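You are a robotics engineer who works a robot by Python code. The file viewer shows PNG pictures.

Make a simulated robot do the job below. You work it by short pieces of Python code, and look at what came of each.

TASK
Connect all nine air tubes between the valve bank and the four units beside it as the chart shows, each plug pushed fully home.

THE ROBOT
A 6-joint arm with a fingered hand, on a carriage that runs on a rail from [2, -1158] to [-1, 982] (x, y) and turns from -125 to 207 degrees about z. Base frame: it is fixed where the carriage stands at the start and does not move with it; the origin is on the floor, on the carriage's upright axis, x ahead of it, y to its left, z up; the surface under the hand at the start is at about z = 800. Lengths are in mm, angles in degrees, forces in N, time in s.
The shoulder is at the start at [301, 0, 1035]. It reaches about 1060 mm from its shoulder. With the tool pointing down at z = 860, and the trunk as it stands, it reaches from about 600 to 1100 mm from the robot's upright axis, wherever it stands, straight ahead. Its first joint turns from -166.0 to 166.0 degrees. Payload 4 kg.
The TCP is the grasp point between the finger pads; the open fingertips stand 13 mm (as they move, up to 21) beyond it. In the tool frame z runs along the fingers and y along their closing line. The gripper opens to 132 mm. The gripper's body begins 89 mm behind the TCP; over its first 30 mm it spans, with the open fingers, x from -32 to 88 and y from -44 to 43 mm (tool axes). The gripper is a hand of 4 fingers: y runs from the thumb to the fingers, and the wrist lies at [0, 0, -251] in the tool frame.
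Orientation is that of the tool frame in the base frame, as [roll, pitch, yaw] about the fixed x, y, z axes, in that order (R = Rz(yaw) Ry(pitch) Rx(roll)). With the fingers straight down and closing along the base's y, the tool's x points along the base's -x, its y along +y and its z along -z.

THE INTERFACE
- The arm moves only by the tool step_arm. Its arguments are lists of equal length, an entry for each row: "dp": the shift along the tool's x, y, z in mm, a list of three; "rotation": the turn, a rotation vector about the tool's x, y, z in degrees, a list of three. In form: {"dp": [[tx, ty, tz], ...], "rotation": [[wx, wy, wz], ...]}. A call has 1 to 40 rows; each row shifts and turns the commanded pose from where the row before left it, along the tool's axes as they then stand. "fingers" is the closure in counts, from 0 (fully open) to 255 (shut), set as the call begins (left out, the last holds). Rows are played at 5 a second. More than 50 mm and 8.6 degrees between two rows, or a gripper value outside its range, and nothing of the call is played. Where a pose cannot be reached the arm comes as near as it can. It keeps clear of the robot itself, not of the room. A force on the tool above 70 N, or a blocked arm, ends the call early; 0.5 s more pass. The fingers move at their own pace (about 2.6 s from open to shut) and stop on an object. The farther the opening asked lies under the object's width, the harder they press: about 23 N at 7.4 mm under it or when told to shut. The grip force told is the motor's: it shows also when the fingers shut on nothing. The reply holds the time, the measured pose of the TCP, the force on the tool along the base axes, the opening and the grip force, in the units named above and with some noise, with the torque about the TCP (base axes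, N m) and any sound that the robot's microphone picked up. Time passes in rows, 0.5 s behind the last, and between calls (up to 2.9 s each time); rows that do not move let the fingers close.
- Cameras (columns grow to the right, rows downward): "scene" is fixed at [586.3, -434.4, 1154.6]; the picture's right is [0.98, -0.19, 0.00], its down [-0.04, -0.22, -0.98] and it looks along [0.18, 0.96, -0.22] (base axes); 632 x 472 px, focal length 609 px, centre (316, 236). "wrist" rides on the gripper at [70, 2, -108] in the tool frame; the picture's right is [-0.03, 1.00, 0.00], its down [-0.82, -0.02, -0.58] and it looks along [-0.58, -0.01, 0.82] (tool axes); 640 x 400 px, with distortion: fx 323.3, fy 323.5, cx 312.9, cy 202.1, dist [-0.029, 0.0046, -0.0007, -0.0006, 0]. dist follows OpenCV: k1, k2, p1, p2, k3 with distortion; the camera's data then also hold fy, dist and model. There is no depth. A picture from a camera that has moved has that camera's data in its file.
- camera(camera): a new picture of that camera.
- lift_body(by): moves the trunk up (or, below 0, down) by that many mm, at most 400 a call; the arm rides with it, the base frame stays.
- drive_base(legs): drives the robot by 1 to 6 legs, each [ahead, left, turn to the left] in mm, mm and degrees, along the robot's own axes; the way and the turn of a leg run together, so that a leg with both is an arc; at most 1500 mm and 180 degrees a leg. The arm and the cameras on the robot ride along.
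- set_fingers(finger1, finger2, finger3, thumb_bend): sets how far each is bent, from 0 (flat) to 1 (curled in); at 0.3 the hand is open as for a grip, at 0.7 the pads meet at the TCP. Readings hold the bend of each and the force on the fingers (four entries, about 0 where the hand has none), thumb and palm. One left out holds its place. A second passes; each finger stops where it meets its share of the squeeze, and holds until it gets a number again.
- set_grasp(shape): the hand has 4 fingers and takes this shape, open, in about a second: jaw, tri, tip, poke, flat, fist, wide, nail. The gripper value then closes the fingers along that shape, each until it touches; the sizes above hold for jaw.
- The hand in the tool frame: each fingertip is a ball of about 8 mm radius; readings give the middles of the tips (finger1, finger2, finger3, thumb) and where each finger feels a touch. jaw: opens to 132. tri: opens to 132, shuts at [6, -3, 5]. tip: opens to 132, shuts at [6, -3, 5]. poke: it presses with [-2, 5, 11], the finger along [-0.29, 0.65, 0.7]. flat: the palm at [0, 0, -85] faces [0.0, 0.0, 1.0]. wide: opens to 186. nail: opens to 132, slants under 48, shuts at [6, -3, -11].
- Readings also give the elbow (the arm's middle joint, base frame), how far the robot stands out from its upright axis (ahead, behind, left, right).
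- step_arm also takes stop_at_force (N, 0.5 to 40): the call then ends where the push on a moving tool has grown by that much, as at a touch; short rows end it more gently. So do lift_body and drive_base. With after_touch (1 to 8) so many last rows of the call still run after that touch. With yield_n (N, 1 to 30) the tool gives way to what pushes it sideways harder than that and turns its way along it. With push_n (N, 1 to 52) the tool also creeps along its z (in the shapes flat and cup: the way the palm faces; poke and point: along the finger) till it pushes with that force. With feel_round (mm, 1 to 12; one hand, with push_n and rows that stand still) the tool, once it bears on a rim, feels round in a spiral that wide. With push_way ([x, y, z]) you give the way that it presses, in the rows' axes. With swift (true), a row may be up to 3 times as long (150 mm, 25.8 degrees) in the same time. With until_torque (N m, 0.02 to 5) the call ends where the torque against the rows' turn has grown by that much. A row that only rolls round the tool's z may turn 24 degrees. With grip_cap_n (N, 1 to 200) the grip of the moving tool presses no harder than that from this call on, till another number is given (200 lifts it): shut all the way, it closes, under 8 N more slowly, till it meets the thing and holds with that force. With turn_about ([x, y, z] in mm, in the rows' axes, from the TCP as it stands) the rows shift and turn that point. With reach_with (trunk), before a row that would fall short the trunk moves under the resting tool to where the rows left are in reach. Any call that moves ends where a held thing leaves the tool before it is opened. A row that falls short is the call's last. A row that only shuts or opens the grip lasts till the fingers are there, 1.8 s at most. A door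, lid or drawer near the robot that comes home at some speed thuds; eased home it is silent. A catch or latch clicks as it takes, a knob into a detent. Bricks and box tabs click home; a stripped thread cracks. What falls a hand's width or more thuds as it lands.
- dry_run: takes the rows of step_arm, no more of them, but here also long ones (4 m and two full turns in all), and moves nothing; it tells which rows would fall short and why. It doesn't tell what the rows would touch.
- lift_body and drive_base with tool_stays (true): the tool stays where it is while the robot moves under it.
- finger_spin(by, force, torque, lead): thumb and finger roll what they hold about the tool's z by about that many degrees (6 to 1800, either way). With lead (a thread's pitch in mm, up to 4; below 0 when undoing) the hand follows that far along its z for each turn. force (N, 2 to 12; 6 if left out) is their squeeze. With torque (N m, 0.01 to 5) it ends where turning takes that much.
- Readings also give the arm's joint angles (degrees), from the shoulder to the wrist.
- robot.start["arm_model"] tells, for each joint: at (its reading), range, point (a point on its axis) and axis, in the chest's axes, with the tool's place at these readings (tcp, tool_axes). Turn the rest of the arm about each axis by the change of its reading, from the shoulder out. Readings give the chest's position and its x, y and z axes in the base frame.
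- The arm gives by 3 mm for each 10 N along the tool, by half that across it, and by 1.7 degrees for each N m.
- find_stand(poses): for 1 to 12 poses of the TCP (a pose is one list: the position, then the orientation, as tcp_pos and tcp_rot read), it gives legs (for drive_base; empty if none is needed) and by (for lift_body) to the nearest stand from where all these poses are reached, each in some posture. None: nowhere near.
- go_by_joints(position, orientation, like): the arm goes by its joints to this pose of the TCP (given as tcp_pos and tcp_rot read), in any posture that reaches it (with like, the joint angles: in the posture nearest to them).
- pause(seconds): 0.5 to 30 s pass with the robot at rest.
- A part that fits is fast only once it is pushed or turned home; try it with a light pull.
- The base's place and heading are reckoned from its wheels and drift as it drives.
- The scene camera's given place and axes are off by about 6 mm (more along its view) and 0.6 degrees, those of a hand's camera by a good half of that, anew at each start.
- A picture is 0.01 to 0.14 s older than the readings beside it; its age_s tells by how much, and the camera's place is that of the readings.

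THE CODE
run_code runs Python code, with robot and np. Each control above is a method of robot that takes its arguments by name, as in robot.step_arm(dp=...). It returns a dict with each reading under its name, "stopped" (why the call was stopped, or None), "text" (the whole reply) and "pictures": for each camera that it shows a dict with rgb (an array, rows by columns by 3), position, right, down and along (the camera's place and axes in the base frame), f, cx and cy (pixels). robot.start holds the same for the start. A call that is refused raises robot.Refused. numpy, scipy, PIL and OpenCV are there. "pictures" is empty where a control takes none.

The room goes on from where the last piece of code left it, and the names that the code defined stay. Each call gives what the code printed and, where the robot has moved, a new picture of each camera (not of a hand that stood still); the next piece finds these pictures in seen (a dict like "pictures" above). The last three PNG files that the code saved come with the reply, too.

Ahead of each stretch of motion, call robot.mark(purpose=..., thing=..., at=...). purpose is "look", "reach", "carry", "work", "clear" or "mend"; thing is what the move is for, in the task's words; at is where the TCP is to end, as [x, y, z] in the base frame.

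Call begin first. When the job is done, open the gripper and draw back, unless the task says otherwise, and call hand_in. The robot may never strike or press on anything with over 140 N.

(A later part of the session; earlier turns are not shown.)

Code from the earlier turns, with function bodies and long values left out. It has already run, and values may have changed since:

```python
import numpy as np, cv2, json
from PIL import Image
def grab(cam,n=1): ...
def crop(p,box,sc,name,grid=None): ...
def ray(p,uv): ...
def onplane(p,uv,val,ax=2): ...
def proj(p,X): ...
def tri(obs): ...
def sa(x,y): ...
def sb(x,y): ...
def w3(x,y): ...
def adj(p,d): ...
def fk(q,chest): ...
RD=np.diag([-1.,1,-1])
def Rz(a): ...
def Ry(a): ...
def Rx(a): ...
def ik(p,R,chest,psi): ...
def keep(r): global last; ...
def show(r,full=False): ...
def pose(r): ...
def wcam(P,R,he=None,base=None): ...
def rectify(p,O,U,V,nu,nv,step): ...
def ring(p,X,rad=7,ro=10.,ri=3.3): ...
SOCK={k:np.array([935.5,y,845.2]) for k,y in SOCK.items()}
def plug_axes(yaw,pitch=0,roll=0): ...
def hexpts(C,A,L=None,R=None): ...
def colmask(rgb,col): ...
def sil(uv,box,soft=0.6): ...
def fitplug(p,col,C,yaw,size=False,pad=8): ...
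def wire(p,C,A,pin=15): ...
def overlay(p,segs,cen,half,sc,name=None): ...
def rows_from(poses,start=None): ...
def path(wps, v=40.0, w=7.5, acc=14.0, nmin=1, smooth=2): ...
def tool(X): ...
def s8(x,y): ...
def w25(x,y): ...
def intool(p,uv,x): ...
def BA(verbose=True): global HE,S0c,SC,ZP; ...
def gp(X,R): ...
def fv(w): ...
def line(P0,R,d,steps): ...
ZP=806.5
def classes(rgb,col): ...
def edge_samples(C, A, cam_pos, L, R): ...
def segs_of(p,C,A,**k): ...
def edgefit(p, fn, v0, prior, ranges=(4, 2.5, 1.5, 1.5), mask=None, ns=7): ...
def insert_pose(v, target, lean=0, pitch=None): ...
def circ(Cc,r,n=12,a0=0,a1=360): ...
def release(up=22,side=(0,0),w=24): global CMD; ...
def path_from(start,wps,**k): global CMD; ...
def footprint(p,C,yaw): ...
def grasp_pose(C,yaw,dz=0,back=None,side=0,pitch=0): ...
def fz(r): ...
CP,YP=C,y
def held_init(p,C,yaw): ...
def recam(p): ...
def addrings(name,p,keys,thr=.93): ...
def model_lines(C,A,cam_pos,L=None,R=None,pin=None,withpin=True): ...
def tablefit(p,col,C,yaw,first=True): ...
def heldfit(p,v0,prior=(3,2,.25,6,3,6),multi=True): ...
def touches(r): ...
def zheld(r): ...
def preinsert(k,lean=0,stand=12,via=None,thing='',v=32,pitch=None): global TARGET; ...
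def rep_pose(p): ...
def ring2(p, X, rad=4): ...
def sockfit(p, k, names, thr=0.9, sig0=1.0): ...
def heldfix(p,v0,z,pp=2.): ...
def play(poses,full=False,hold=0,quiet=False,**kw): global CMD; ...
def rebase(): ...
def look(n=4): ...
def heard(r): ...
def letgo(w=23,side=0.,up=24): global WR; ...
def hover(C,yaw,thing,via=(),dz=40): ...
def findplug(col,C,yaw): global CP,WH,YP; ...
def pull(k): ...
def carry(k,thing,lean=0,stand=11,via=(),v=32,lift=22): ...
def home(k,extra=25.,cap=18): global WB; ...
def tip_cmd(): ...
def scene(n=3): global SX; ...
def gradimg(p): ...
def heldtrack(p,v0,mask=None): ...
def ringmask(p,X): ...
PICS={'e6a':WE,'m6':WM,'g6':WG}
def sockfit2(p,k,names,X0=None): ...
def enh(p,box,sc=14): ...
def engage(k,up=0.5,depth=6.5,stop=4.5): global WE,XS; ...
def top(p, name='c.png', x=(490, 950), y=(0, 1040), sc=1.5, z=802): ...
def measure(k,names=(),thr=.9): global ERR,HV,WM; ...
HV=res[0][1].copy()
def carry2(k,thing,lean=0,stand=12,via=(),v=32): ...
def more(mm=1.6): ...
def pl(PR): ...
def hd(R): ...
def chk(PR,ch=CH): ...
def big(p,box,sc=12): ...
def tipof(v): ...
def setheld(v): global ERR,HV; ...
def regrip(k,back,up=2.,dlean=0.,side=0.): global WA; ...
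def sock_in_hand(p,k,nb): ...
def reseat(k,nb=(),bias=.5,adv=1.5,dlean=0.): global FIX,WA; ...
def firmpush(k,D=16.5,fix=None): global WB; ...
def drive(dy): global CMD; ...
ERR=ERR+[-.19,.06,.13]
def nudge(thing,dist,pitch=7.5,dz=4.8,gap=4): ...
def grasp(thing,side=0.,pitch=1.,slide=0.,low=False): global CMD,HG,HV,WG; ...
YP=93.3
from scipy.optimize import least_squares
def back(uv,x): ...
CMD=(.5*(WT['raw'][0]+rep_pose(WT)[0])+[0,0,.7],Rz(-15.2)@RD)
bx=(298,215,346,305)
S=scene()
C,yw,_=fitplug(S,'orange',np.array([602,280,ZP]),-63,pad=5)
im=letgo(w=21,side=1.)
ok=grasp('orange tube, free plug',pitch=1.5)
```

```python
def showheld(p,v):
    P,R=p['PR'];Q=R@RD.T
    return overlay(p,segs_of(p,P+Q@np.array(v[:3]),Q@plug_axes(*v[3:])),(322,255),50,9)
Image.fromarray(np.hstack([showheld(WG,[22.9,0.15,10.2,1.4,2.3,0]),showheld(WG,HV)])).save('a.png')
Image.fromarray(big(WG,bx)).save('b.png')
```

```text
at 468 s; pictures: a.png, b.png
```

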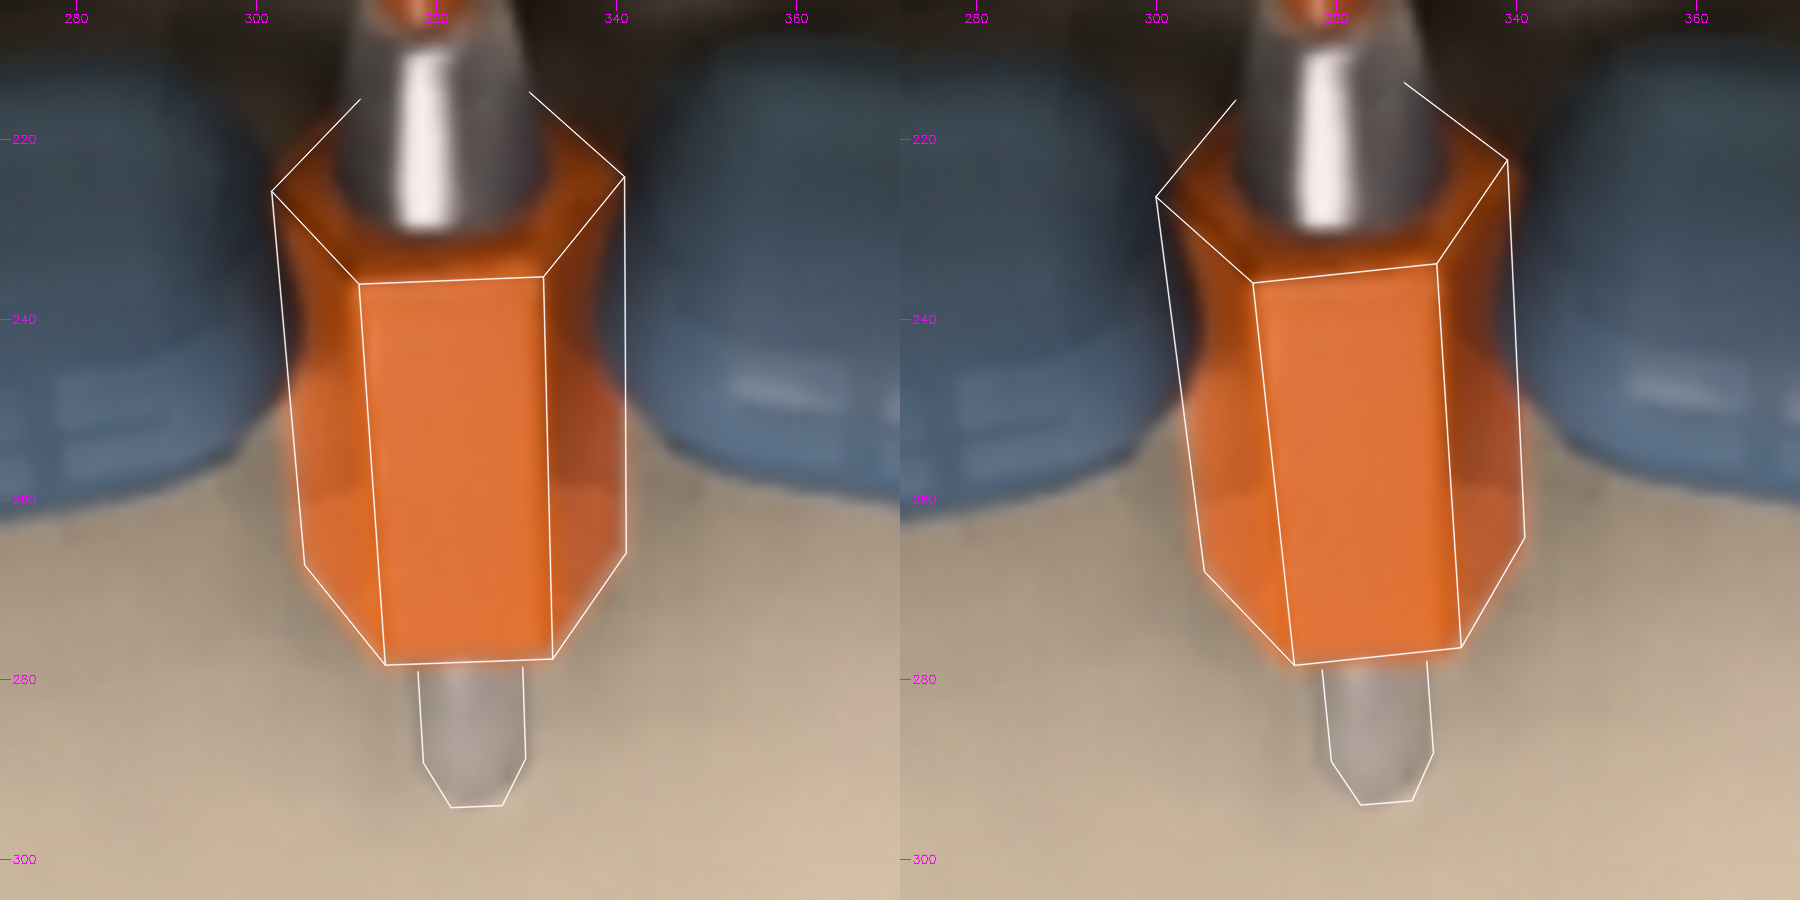

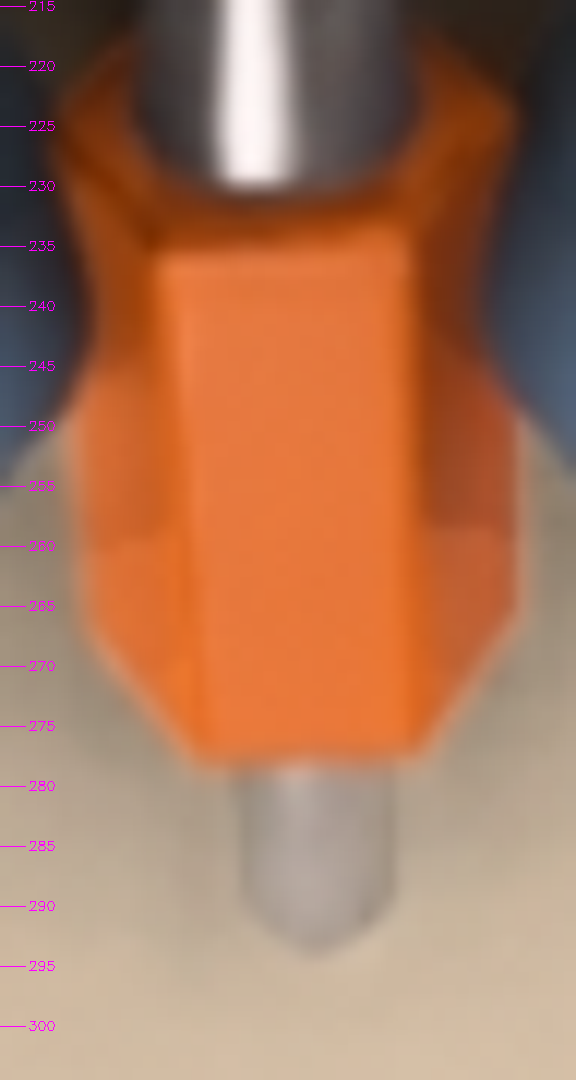

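```python
HV=np.array([22.75,0.1,10.1,1.4,2.1,0.]);HG=HV.copy()
W_=PICS['mOPEN'];S=scene()
def res(X): return np.r_[proj(W_,X).ravel()-[44,252],(proj(S,X).ravel()-[472.5,347])*.7]
o=least_squares(res,[890,200,850.]);print(o.x,o.fun)
W2=PICS['eOPEN']
def res(X): return np.r_[proj(W_,X).ravel()-[44,252],proj(W2,X).ravel()-[21,204],(proj(S,X).ravel()-[472.5,347])*.7]
o=least_squares(res,[890,200,850.]);print(o.x,o.fun)
crop(S,(400,290,600,440),6,'a.png',20)
print(chk(insert_pose(HV,SOCK['DOWN']+[-15,0,0],lean=10)))
```

```text
[888.93 195.58 854.31] [-0.    0.03 -0.08  0.08]
[889.2  195.62 853.99] [ 0.94  0.01 -0.84  0.01  0.05  0.23]
([33.0, 51.0, 0.0, 75.0, 8.0, 62.0, -126.0], np.float64(0.0))
at 468 s; pictures: a.png
```

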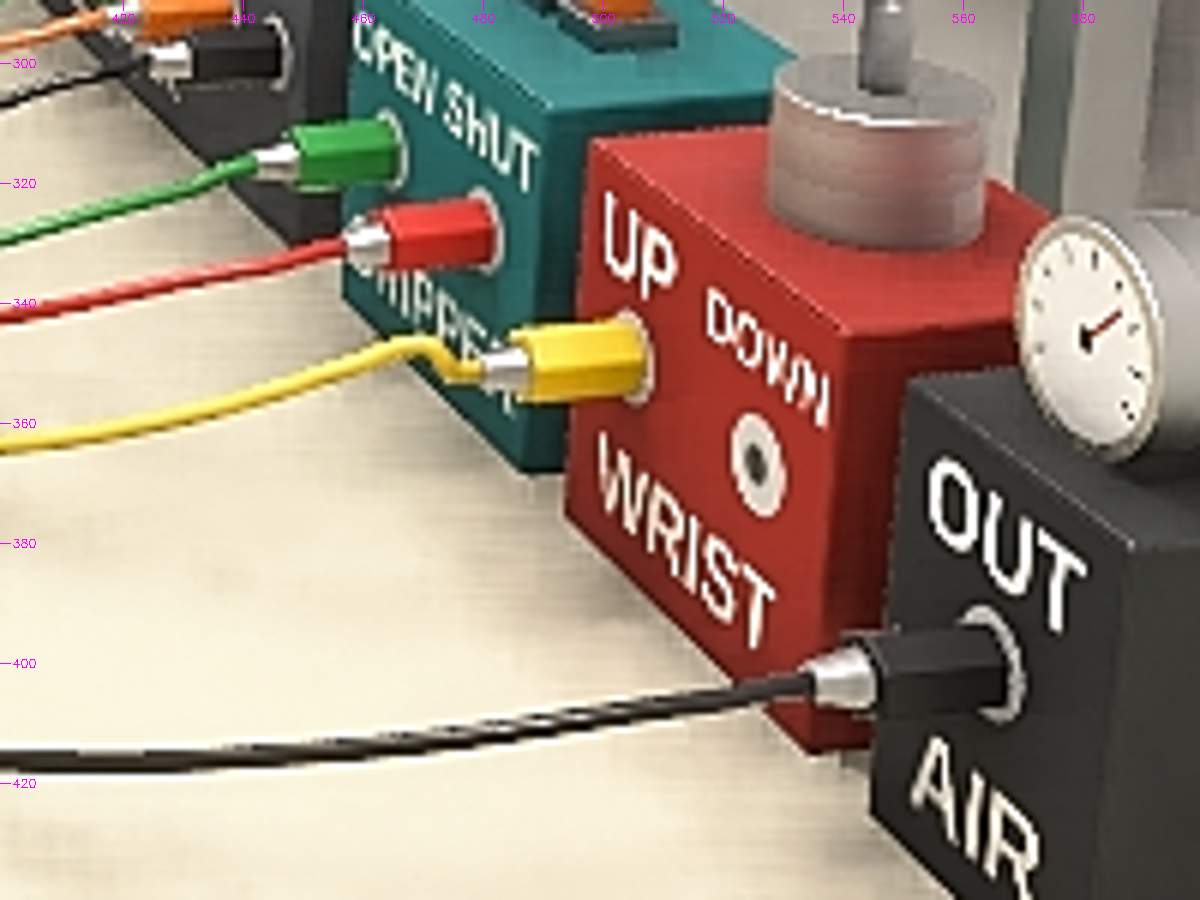

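```python
carry('DOWN','orange tube to WRIST DOWN',lean=11,stand=15,v=33,via=lambda Pt,Rt:[(np.array([618,268,858.]),Rz(-53)@RD),(np.array([735,180,876.]),Rx(5)@Rz(-22)@RD),(Pt+[-45,0,24],Rt)])
measure('DOWN',[])
Image.fromarray(np.hstack([big(WG,bx),big(WM,bx)])).save('b.png')
```

```text
t 471.5 pos [866.8, 150.8, 835.2] rot [168.8, -2.3, 178.9] F [0.4, 0.5, -0.2] w 4.2 gf 4.6 stop None
    ['touch: [-, [-19.1, 8.1, -10.5], [-18.2, -8.0, -9.5], -]']
    rows 15 err [-0.24 -1.08 -2.06] [ 0.24 -0.03 -0.14]
held [22.74  0.23  9.76  1.5   2.05  2.95] q 74 touch z 10.0 | tip [917.83 149.15 844.81] axis yaw/pitch [-0. -0.] | socket [933.95 150.33 847.7 ] [('DOWN', 0.97)] d [0.86 0.7  1.32] [-0.05 -0.03  0.12  0.    9.78]
to go [16.12  1.19  2.89]
at 471 s; pictures: scene, wrist, a.png, b.png
```

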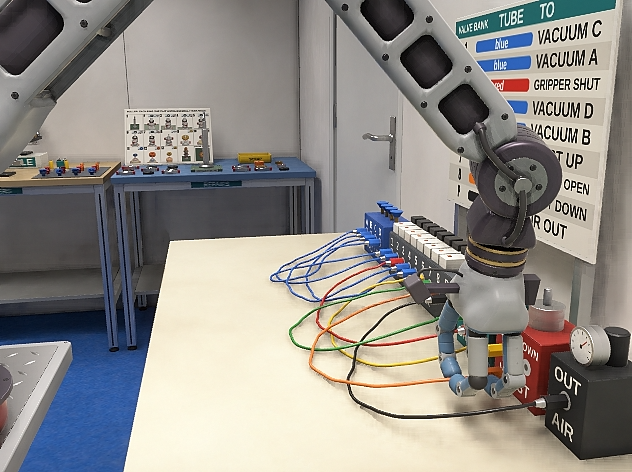

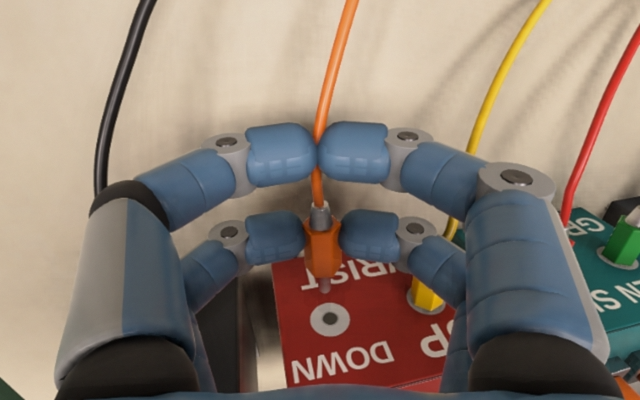

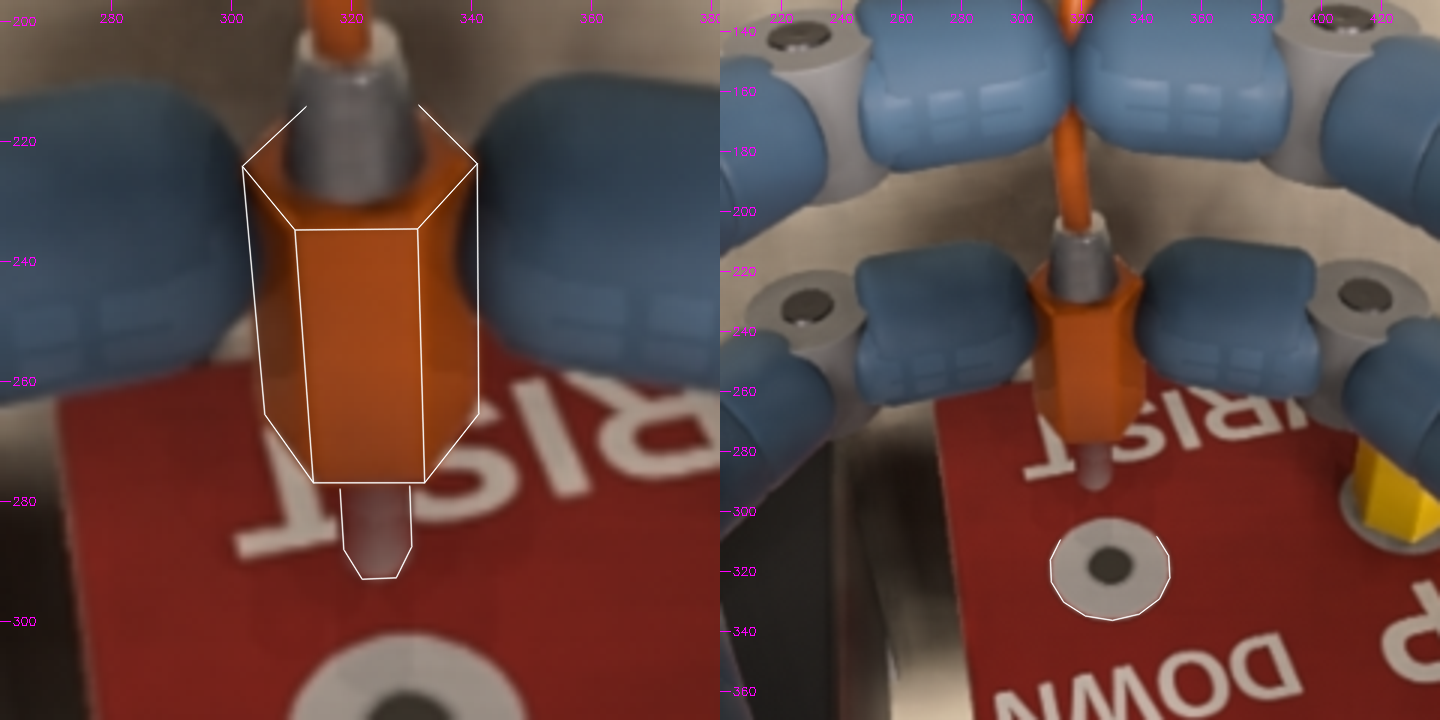

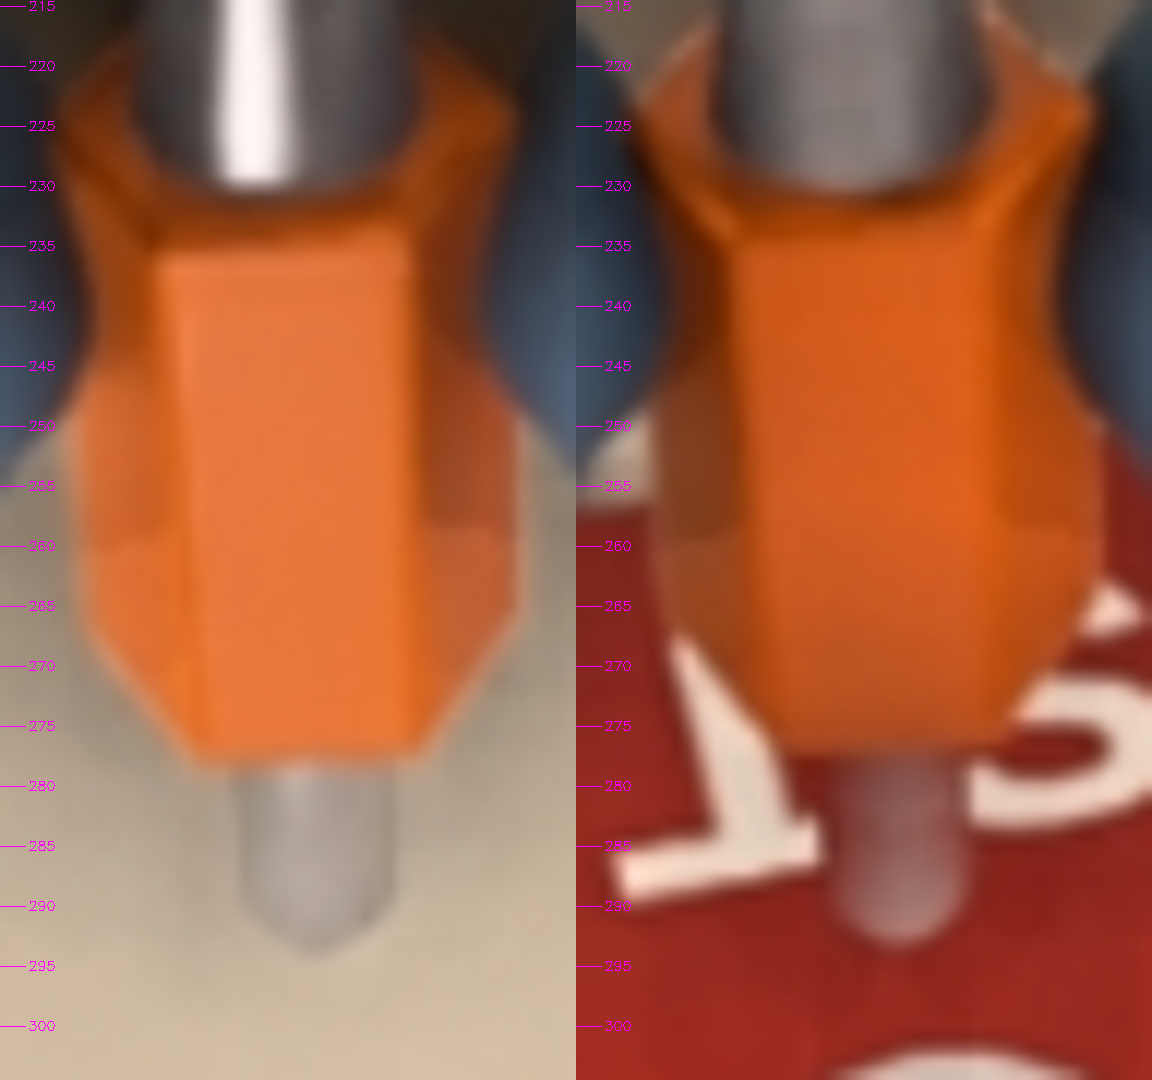

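```python
P,R=WM['PR'];Xs=P+(R@RD.T)@tipof(HV)+ERR
P0,Rc=CMD;e=ERR+[-4.5,-.2,-.4]
robot.mark(purpose='carry',thing='orange tube to WRIST DOWN',at=(P0+e).round().tolist())
r=play([(P0+e*[.45,.75,.75],Rc),(P0+e,Rc)])
P,R=pose(r);print('by pose',Xs-(P+(R@RD.T)@tipof(HV)))
measure('DOWN',[])
```

```text
t 472.3 pos [879.8, 151.5, 838.4] rot [168.8, -2.2, 178.8] F [-0.2, 0.6, -0.5] w 4.2 gf 5.5 stop None
    ['touch: [-, [-19.4, 8.8, -10.2], [-18.5, -7.7, -9.9], -]']
    rows 2 err [ 1.2  -1.1  -0.83] [ 0.24 -0.13 -0.24]
by pose [3.1  1.04 0.51]
held [22.75  0.04  9.93  0.83  1.15  1.67] q 58 touch z 10.1 | tip [930.17 149.28 847.05] axis yaw/pitch [-0.6 -0.9] | socket [934.3  149.61 847.29] [('DOWN', 0.92)] d [ 0.93 -0.05  1.11] [ 0.22 -0.   -0.09  0.    9.78]
to go [4.12 0.33 0.24]
at 472 s; pictures: scene, wrist, a.png
```

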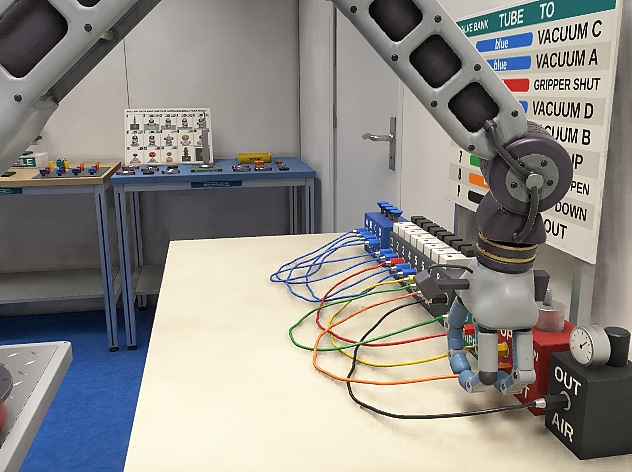

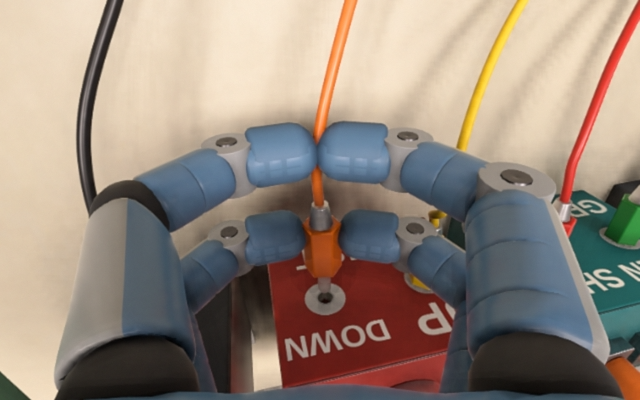

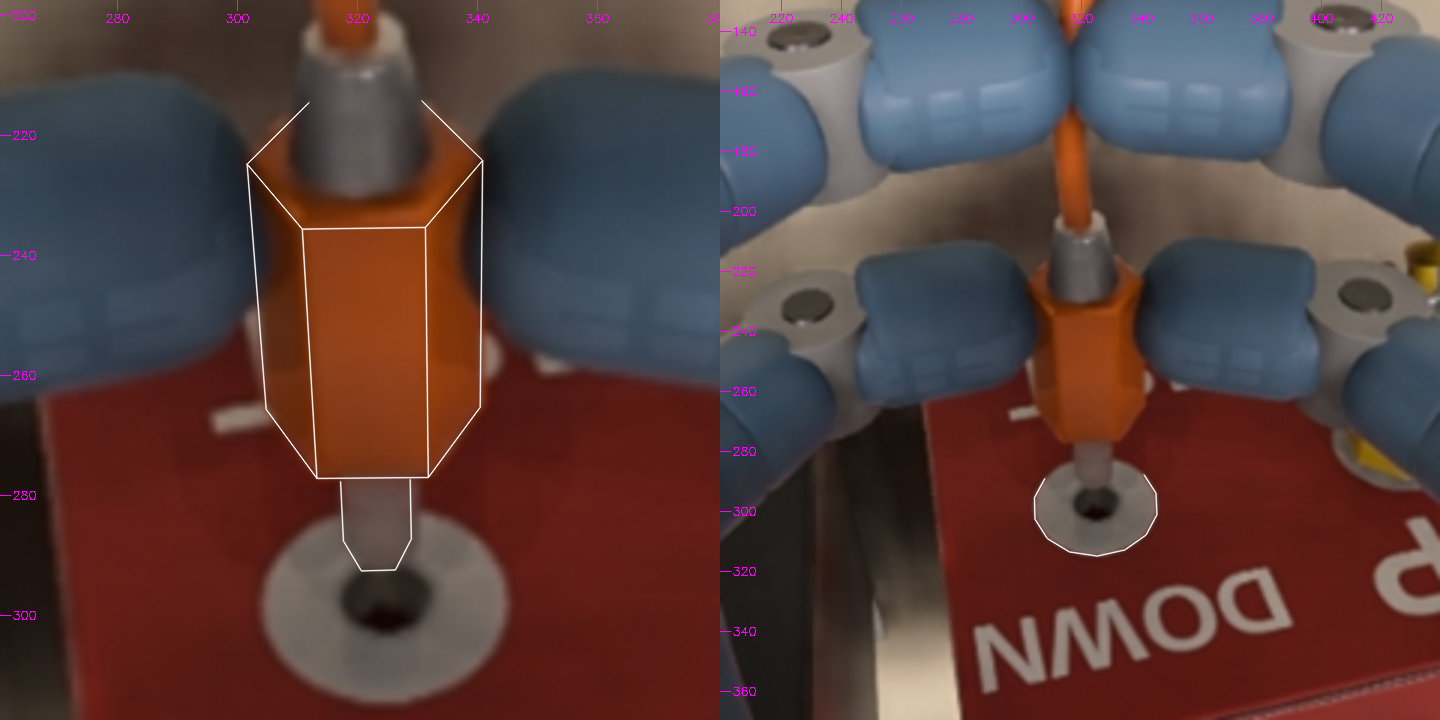

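```python
setheld([22.74,0.2,9.82,1.4,2.0,0.])
d=engage('DOWN',up=.2,depth=9.,stop=6)
```

```text
to go [ 4.12 -0.03 -0.15]
t 474.9 pos [890.6, 153.1, 837.0] rot [168.8, -2.2, 178.8] F [-4.1, 1.2, 0.3] w 4.5 gf 4.7 stop None
    ['touch: [-, [-19.2, 8.2, -10.3], [-18.2, -7.8, -9.8], -]']
   bend [0.75, 0.72, 0.72, 0.6] ff [0.0, 3.5, 3.6, 0.0, 0.0, 0.0] tips [[17.3, 5.6, -10.0], [-18.5, 14.0, -12.0], [-18.6, -14.1, -10.8], [17.7, -9.0, -9.7]] q [4.5, 41.4, 0.0, 94.6, 15.0, 47.7, -103.8] M [0.03, -0.05, -0.02]
    rows 12 err [-1.43  0.85 -2.07] [ 0.24 -0.13 -0.24]
depth 7.3
at 475 s; pictures: scene, wrist, a.png
```

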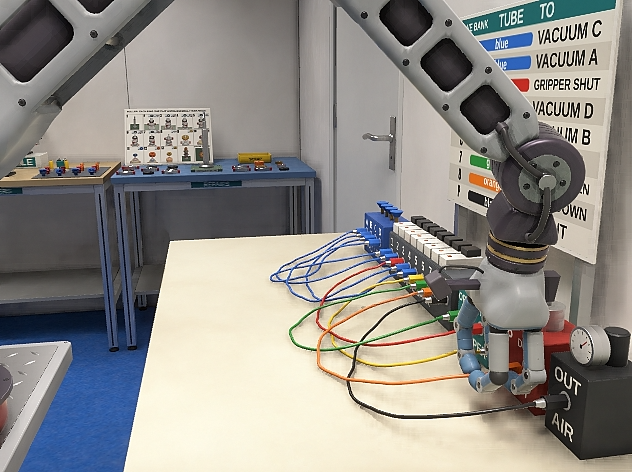

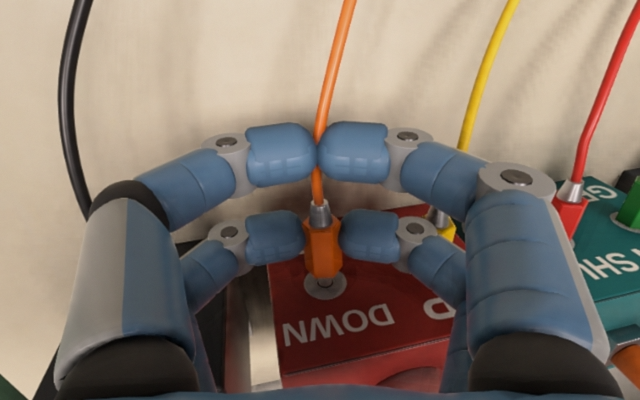

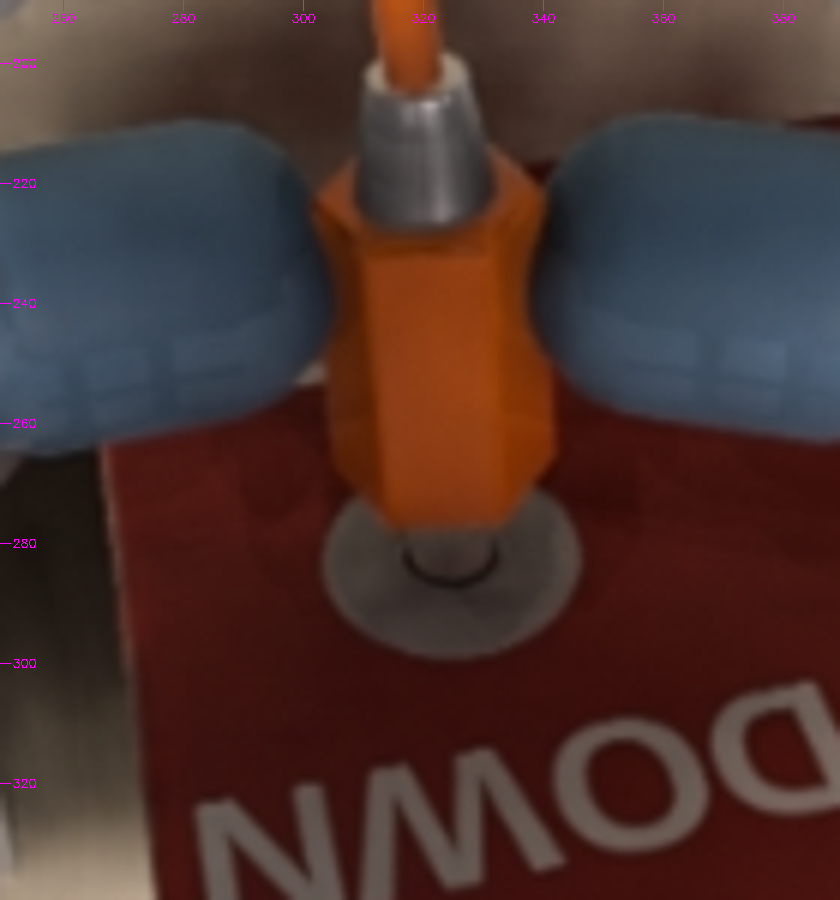

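```python
more(1.5)
WE=look(3);crop(WE,(250,190,390,340),6,'a.png',20)
reseat('DOWN',nb=[],adv=1.0,bias=.7)
```

```text
t 475.6 pos [892.2, 151.7, 837.3] rot [168.8, -2.2, 178.8] F [-3.6, 0.7, -0.2] w 4.5 gf 4.7 stop None
    ['touch: [-, [-19.1, 7.9, -9.7], [-18.3, -8.1, -10.3], -]']
    rows 2 err [-1.33 -0.55 -1.77] [ 0.24 -0.13 -0.24]
depth 9.0
t 477.5 pos [890.5, 150.4, 835.3] rot [168.7, 0.0, 179.8] F [0.6, 0.3, 0.7] w 19.4 gf 0.0 stop None
    rows 2 err [-1.18 -1.77 -1.54] [ 0.3 -0.  -0.2]
socket in hand [42.58  0.88 11.36] [41.72  0.1  10.1 ] 37
fix [-1.42  0.78  1.26]
at 478 s; pictures: scene, wrist, a.png, b.png
```

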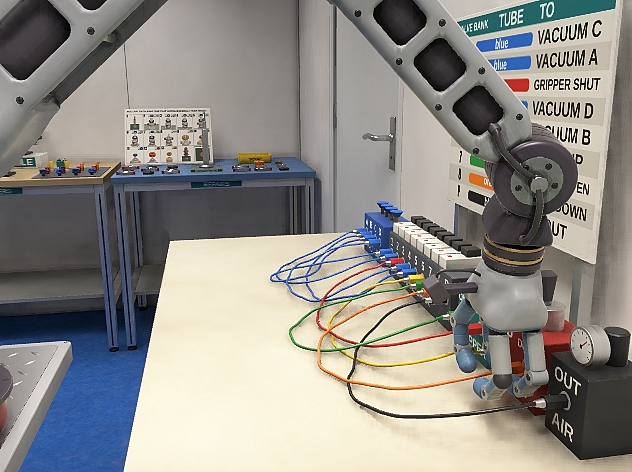

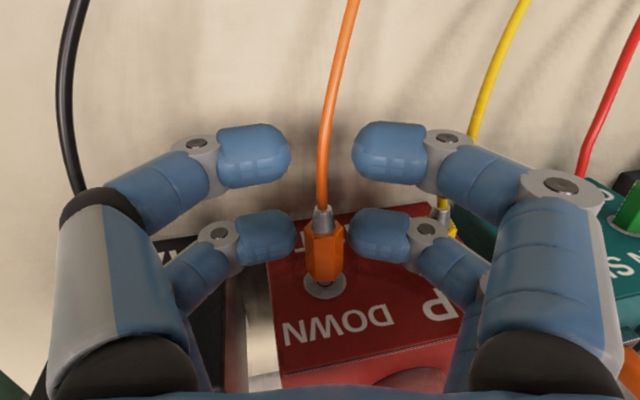

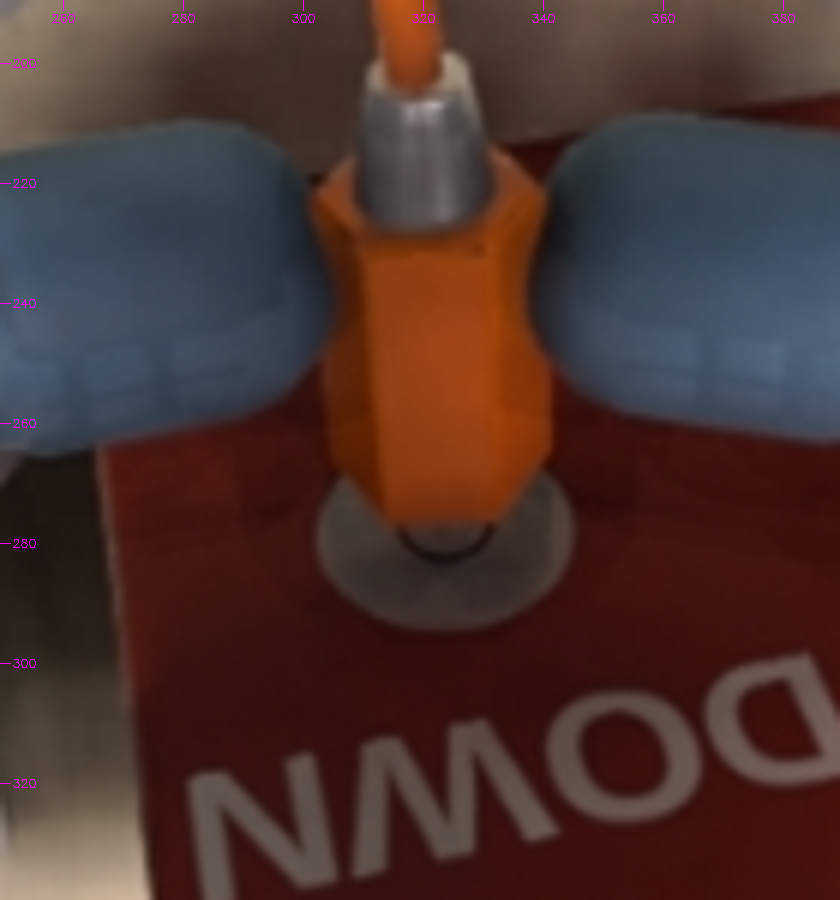

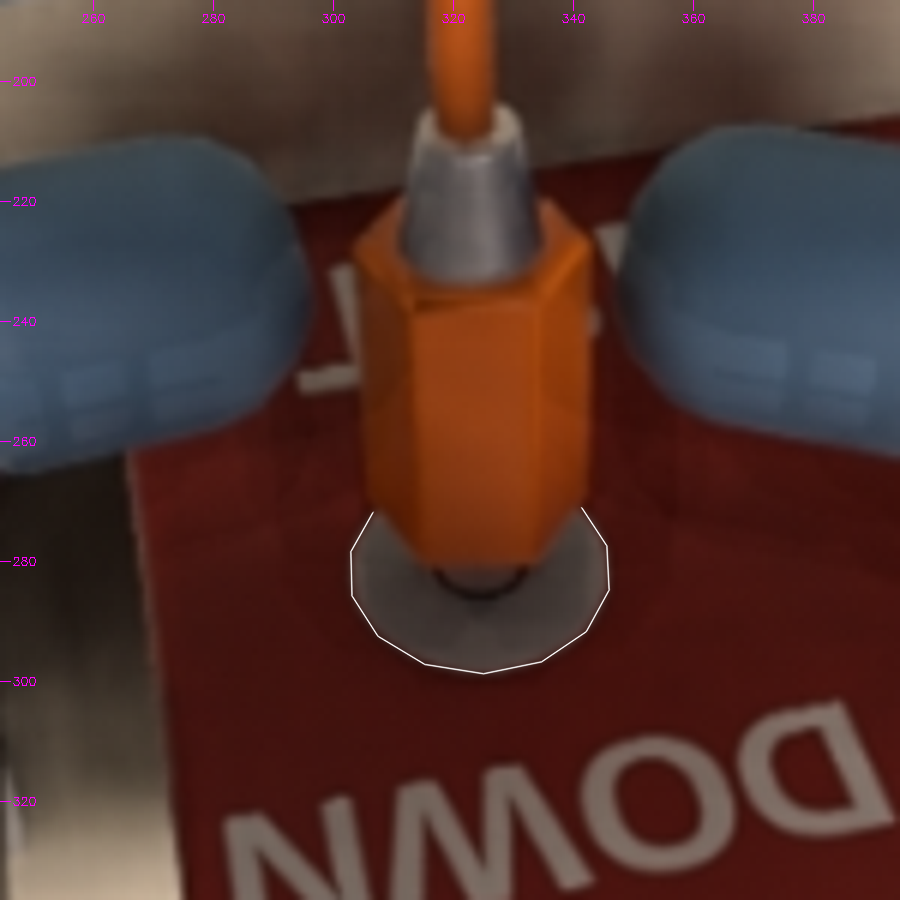

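```python
ok=firmpush('DOWN',D=15.,fix=[0,.45,.85]);print('snap',ok)
if ok: print('pull',pull('DOWN'))
```

```text
t 479.1 pos [891.8, 151.6, 837.8] rot [168.7, -0.1, 179.7] F [0.2, -0.1, -0.2] w 2.0 gf 17.8 stop None
    ['touch: [-, [-18.0, 7.5, -10.8], [-17.6, -7.6, -10.4], -]']
   bend [0.75, 0.72, 0.72, 0.62] ff [0.0, 7.3, 8.0, 0.0, 0.0, 0.0] tips [[17.3, 6.1, -9.7], [-18.0, 14.6, -12.1], [-18.1, -12.6, -11.1], [18.1, -8.5, -9.9]] q [4.5, 40.7, 0.0, 96.2, 16.0, 45.2, -106.1] M [0.02, 0.01, -0.01]
    rows 1 err [ 0.12 -0.85  0.04] [ 0.3  0.1 -0.3]
t 480.8 pos [898.9, 151.0, 835.3] rot [168.5, -0.2, 179.9] F [-16.9, -0.2, 0.3] w 1.2 gf 18.2 stop None
    ['touch: [-, [-18.2, 7.7, -9.9], [-17.8, -7.1, -13.5], -]', 'heard: snap']
   bend [0.75, 0.72, 0.74, 0.62] ff [0.0, 13.9, 14.7, 0.0, 0.1, 0.0] tips [[18.1, 5.0, -10.2], [-18.3, 13.2, -11.4], [-18.5, -10.4, -13.9], [17.6, -6.8, -9.8]] q [4.6, 41.8, 0.0, 94.1, 15.8, 46.3, -105.8] M [0.05, -0.24, -0.09]
    rows 8 err [-7.78 -1.45 -2.46] [ 0.5  0.2 -0.1]
snap True
t 481.7 pos [897.6, 151.2, 835.2] rot [168.5, -0.1, 179.9] F [5.1, -0.4, 0.7] w 1.1 gf 17.8 stop None
    ['mean force: [4.89, -1.37, -0.36]', 'touch: [-, [-17.7, 8.5, -9.5], [-17.7, -7.9, -13.2], -]']
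    rows 4 err [ 0.51 -1.25 -2.56] [ 0.5  0.1 -0.1]
pull 5.1
at 482 s; pictures: scene, wrist, a.png
```

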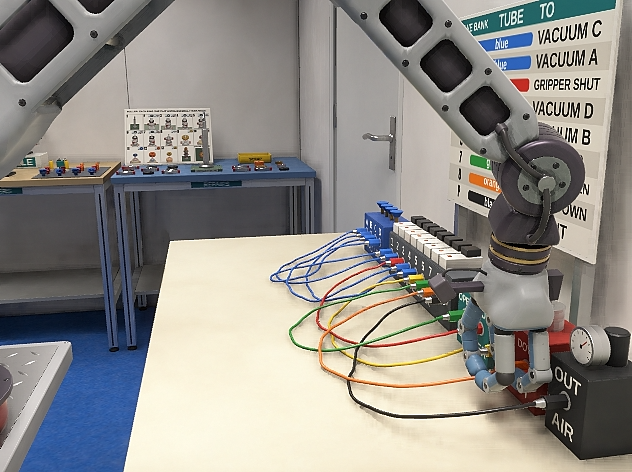

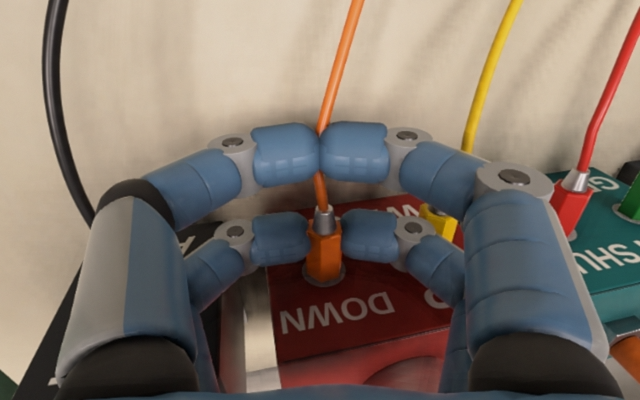

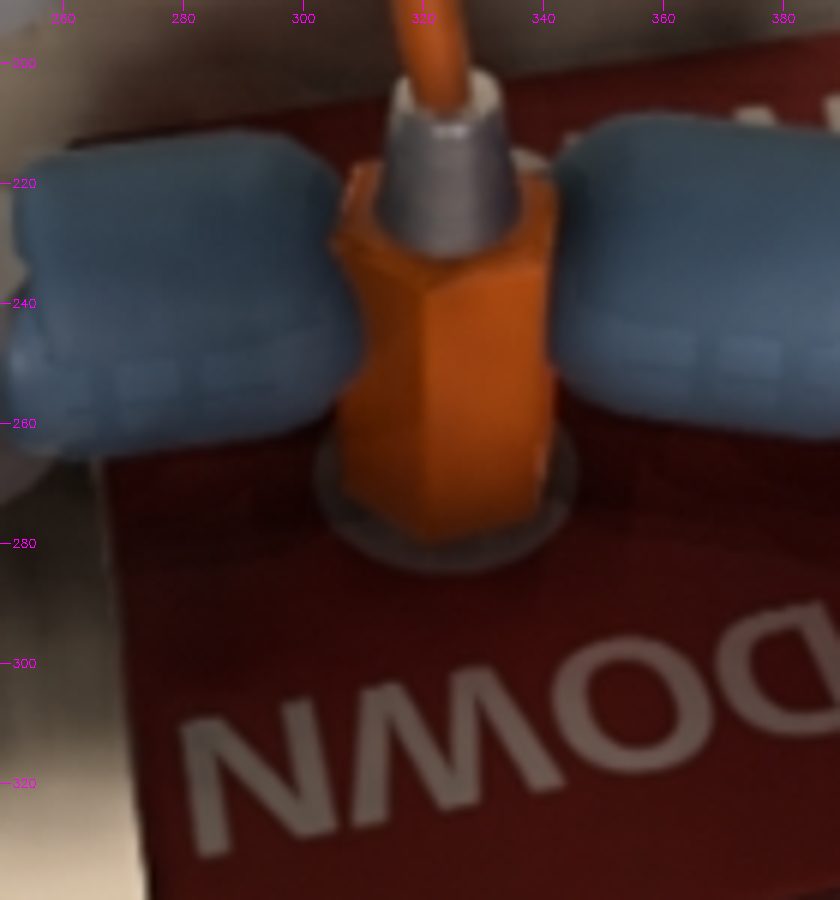

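```python
for pos,hdg,pit in [((720,300,1000),25,-30),((740,330,980),20,-35),((760,380,970),12,-35),((750,400,980),10,-30)]:
    R=Rz(hdg)@Ry(pit)@RD
    q=wcam(np.array(pos,float),R,base=WM)
    print(pos,hdg,pit,chk((np.array(pos,float),R)),R[:,2].round(2))
    print({k:proj(q,v).round().astype(int).ravel().tolist() for k,v in SOCK.items() if k in('OUT','DOWN','SHUT','P','5','1','D','A')})
```

```text
(720, 300, 1000) 25 -30 ([37.0, 6.0, 0.0, 128.0, 44.0, 39.0, -185.0], np.float64(0.0)) [ 0.45  0.21 -0.87]
{'OUT': [-10, 93], 'DOWN': [87, 114], 'SHUT': [210, 141], 'P': [308, 163], '5': [397, 182], '1': [468, 198], 'D': [503, 206], 'A': [542, 215]}
(740, 330, 980) 20 -35 ([33.0, 7.0, 0.0, 133.0, 61.0, 31.0, -194.0], np.float64(0.0)) [ 0.54  0.2  -0.82]
{'OUT': [-46, 92], 'DOWN': [59, 108], 'SHUT': [194, 128], 'P': [306, 146], '5': [409, 162], '1': [491, 175], 'D': [533, 182], 'A': [579, 189]}
(760, 380, 970) 12 -35 ([22.0, 6.0, 0.0, 137.0, 71.0, 20.0, -188.0], np.float64(0.0)) [ 0.56  0.12 -0.82]
{'OUT': [-67, 111], 'DOWN': [30, 119], 'SHUT': [166, 130], 'P': [289, 140], '5': [411, 150], '1': [515, 160], 'D': [571, 165], 'A': [633, 170]}
(750, 400, 980) 10 -30 ([17.0, 3.0, 0.0, 136.0, 45.0, 19.0, -157.0], np.float64(0.0)) [ 0.49  0.09 -0.87]
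{'OUT': [-51, 131], 'DOWN': [35, 137], 'SHUT': [160, 146], 'P': [276, 154], '5': [396, 163], '1': [502, 171], 'D': [560, 175], 'A': [626, 180]}
at 482 s; pictures: none, as the robot has not moved
```

```python
im=letgo(w=21,side=-1.)
Pf=np.array([745,375,975.]);Rf=Rz(14)@Ry(-28)@RD
print(chk((Pf,Rf)))
robot.mark(purpose='clear',thing='the connected tubes',at=Pf.round().tolist())
P0,Rc=CMD
ps=path([(P0+[-35,5,50],Rx(7)@Ry(-4)@RD),(Pf,Rf)],v=42)
dp,ro=rows_from(ps);print(robot.dry_run(dp=dp,rotation=ro)['text'][:400])
Image.fromarray(np.array(im)).save('a.png')
print([p[0].round().tolist() for p in ps])
```

```text
t 483.0 pos [887.9, 146.8, 859.4] rot [168.7, 0.0, 179.8] F [0.3, -0.1, 0.3] w 22.3 gf 0.1 stop None
    rows 4 err [-2.19 -0.07 -1.92] [ 0.3 -0.  -0.2]
([22.0, 5.0, -0.0, 134.0, 43.0, 24.0, -163.0], np.float64(0.0))
every row is in reach
fingertips at the last pose, as now bent (base frame): [[720.0, 387.0, 977.0], [751.0, 395.0, 994.0], [760.0, 358.0, 994.0], [729.0, 350.0, 977.0]]
[[883.0, 148.0, 870.0], [869.0, 150.0, 890.0], [849.0, 165.0, 914.0], [831.0, 200.0, 925.0], [813.0, 237.0, 935.0], [795.0, 273.0, 946.0], [777.0, 310.0, 956.0], [760.0, 343.0, 966.0], [750.0, 365.0, 972.0], [745.0, 375.0, 975.0]]
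at 483 s; pictures: scene, wrist, a.png
```

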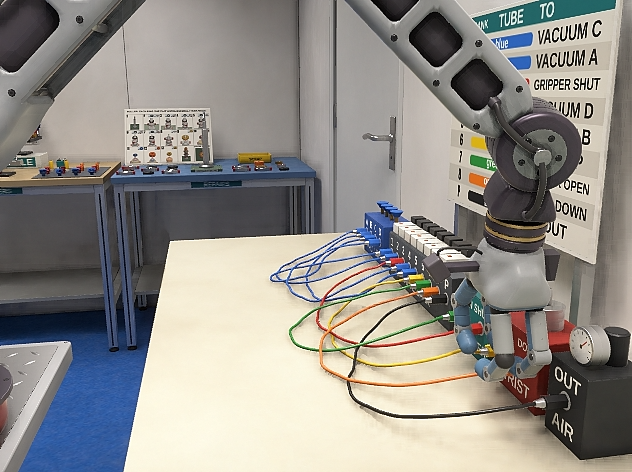

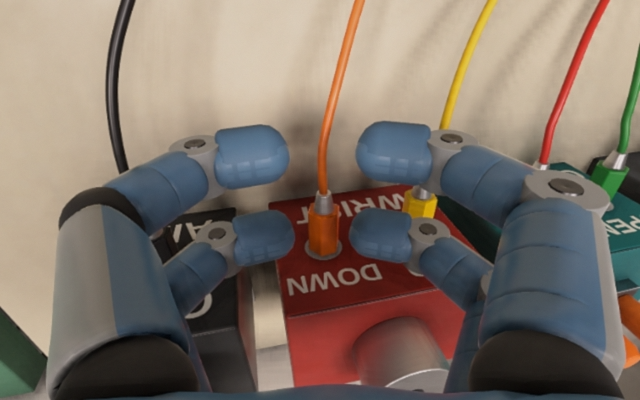

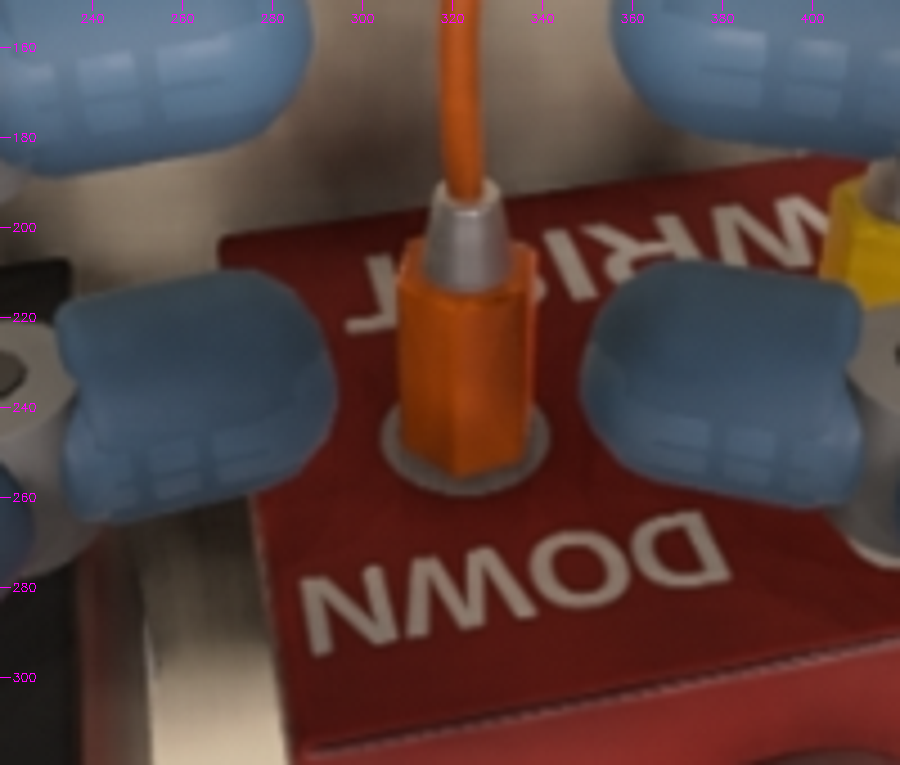

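```python
r=play(ps,fingers=0)
WF=look(6);S=scene()
Image.fromarray(np.array(WF['rgb']).astype('uint8')).resize((1600,1000),Image.LANCZOS).rotate(180).save('a.png')
crop(S,(260,200,632,460),4.2,'b.png',40)
```

```text
t 485.6 pos [744.9, 373.2, 975.2] rot [179.3, 28.2, -166.6] F [0.1, 0.2, 0.3] w 131.9 gf 0.1 stop None
    rows 10 err [-0.1 -1.8  0.2] [ 0.65 -0.05 -0.27]
at 486 s; pictures: scene, wrist, a.png, b.png
```

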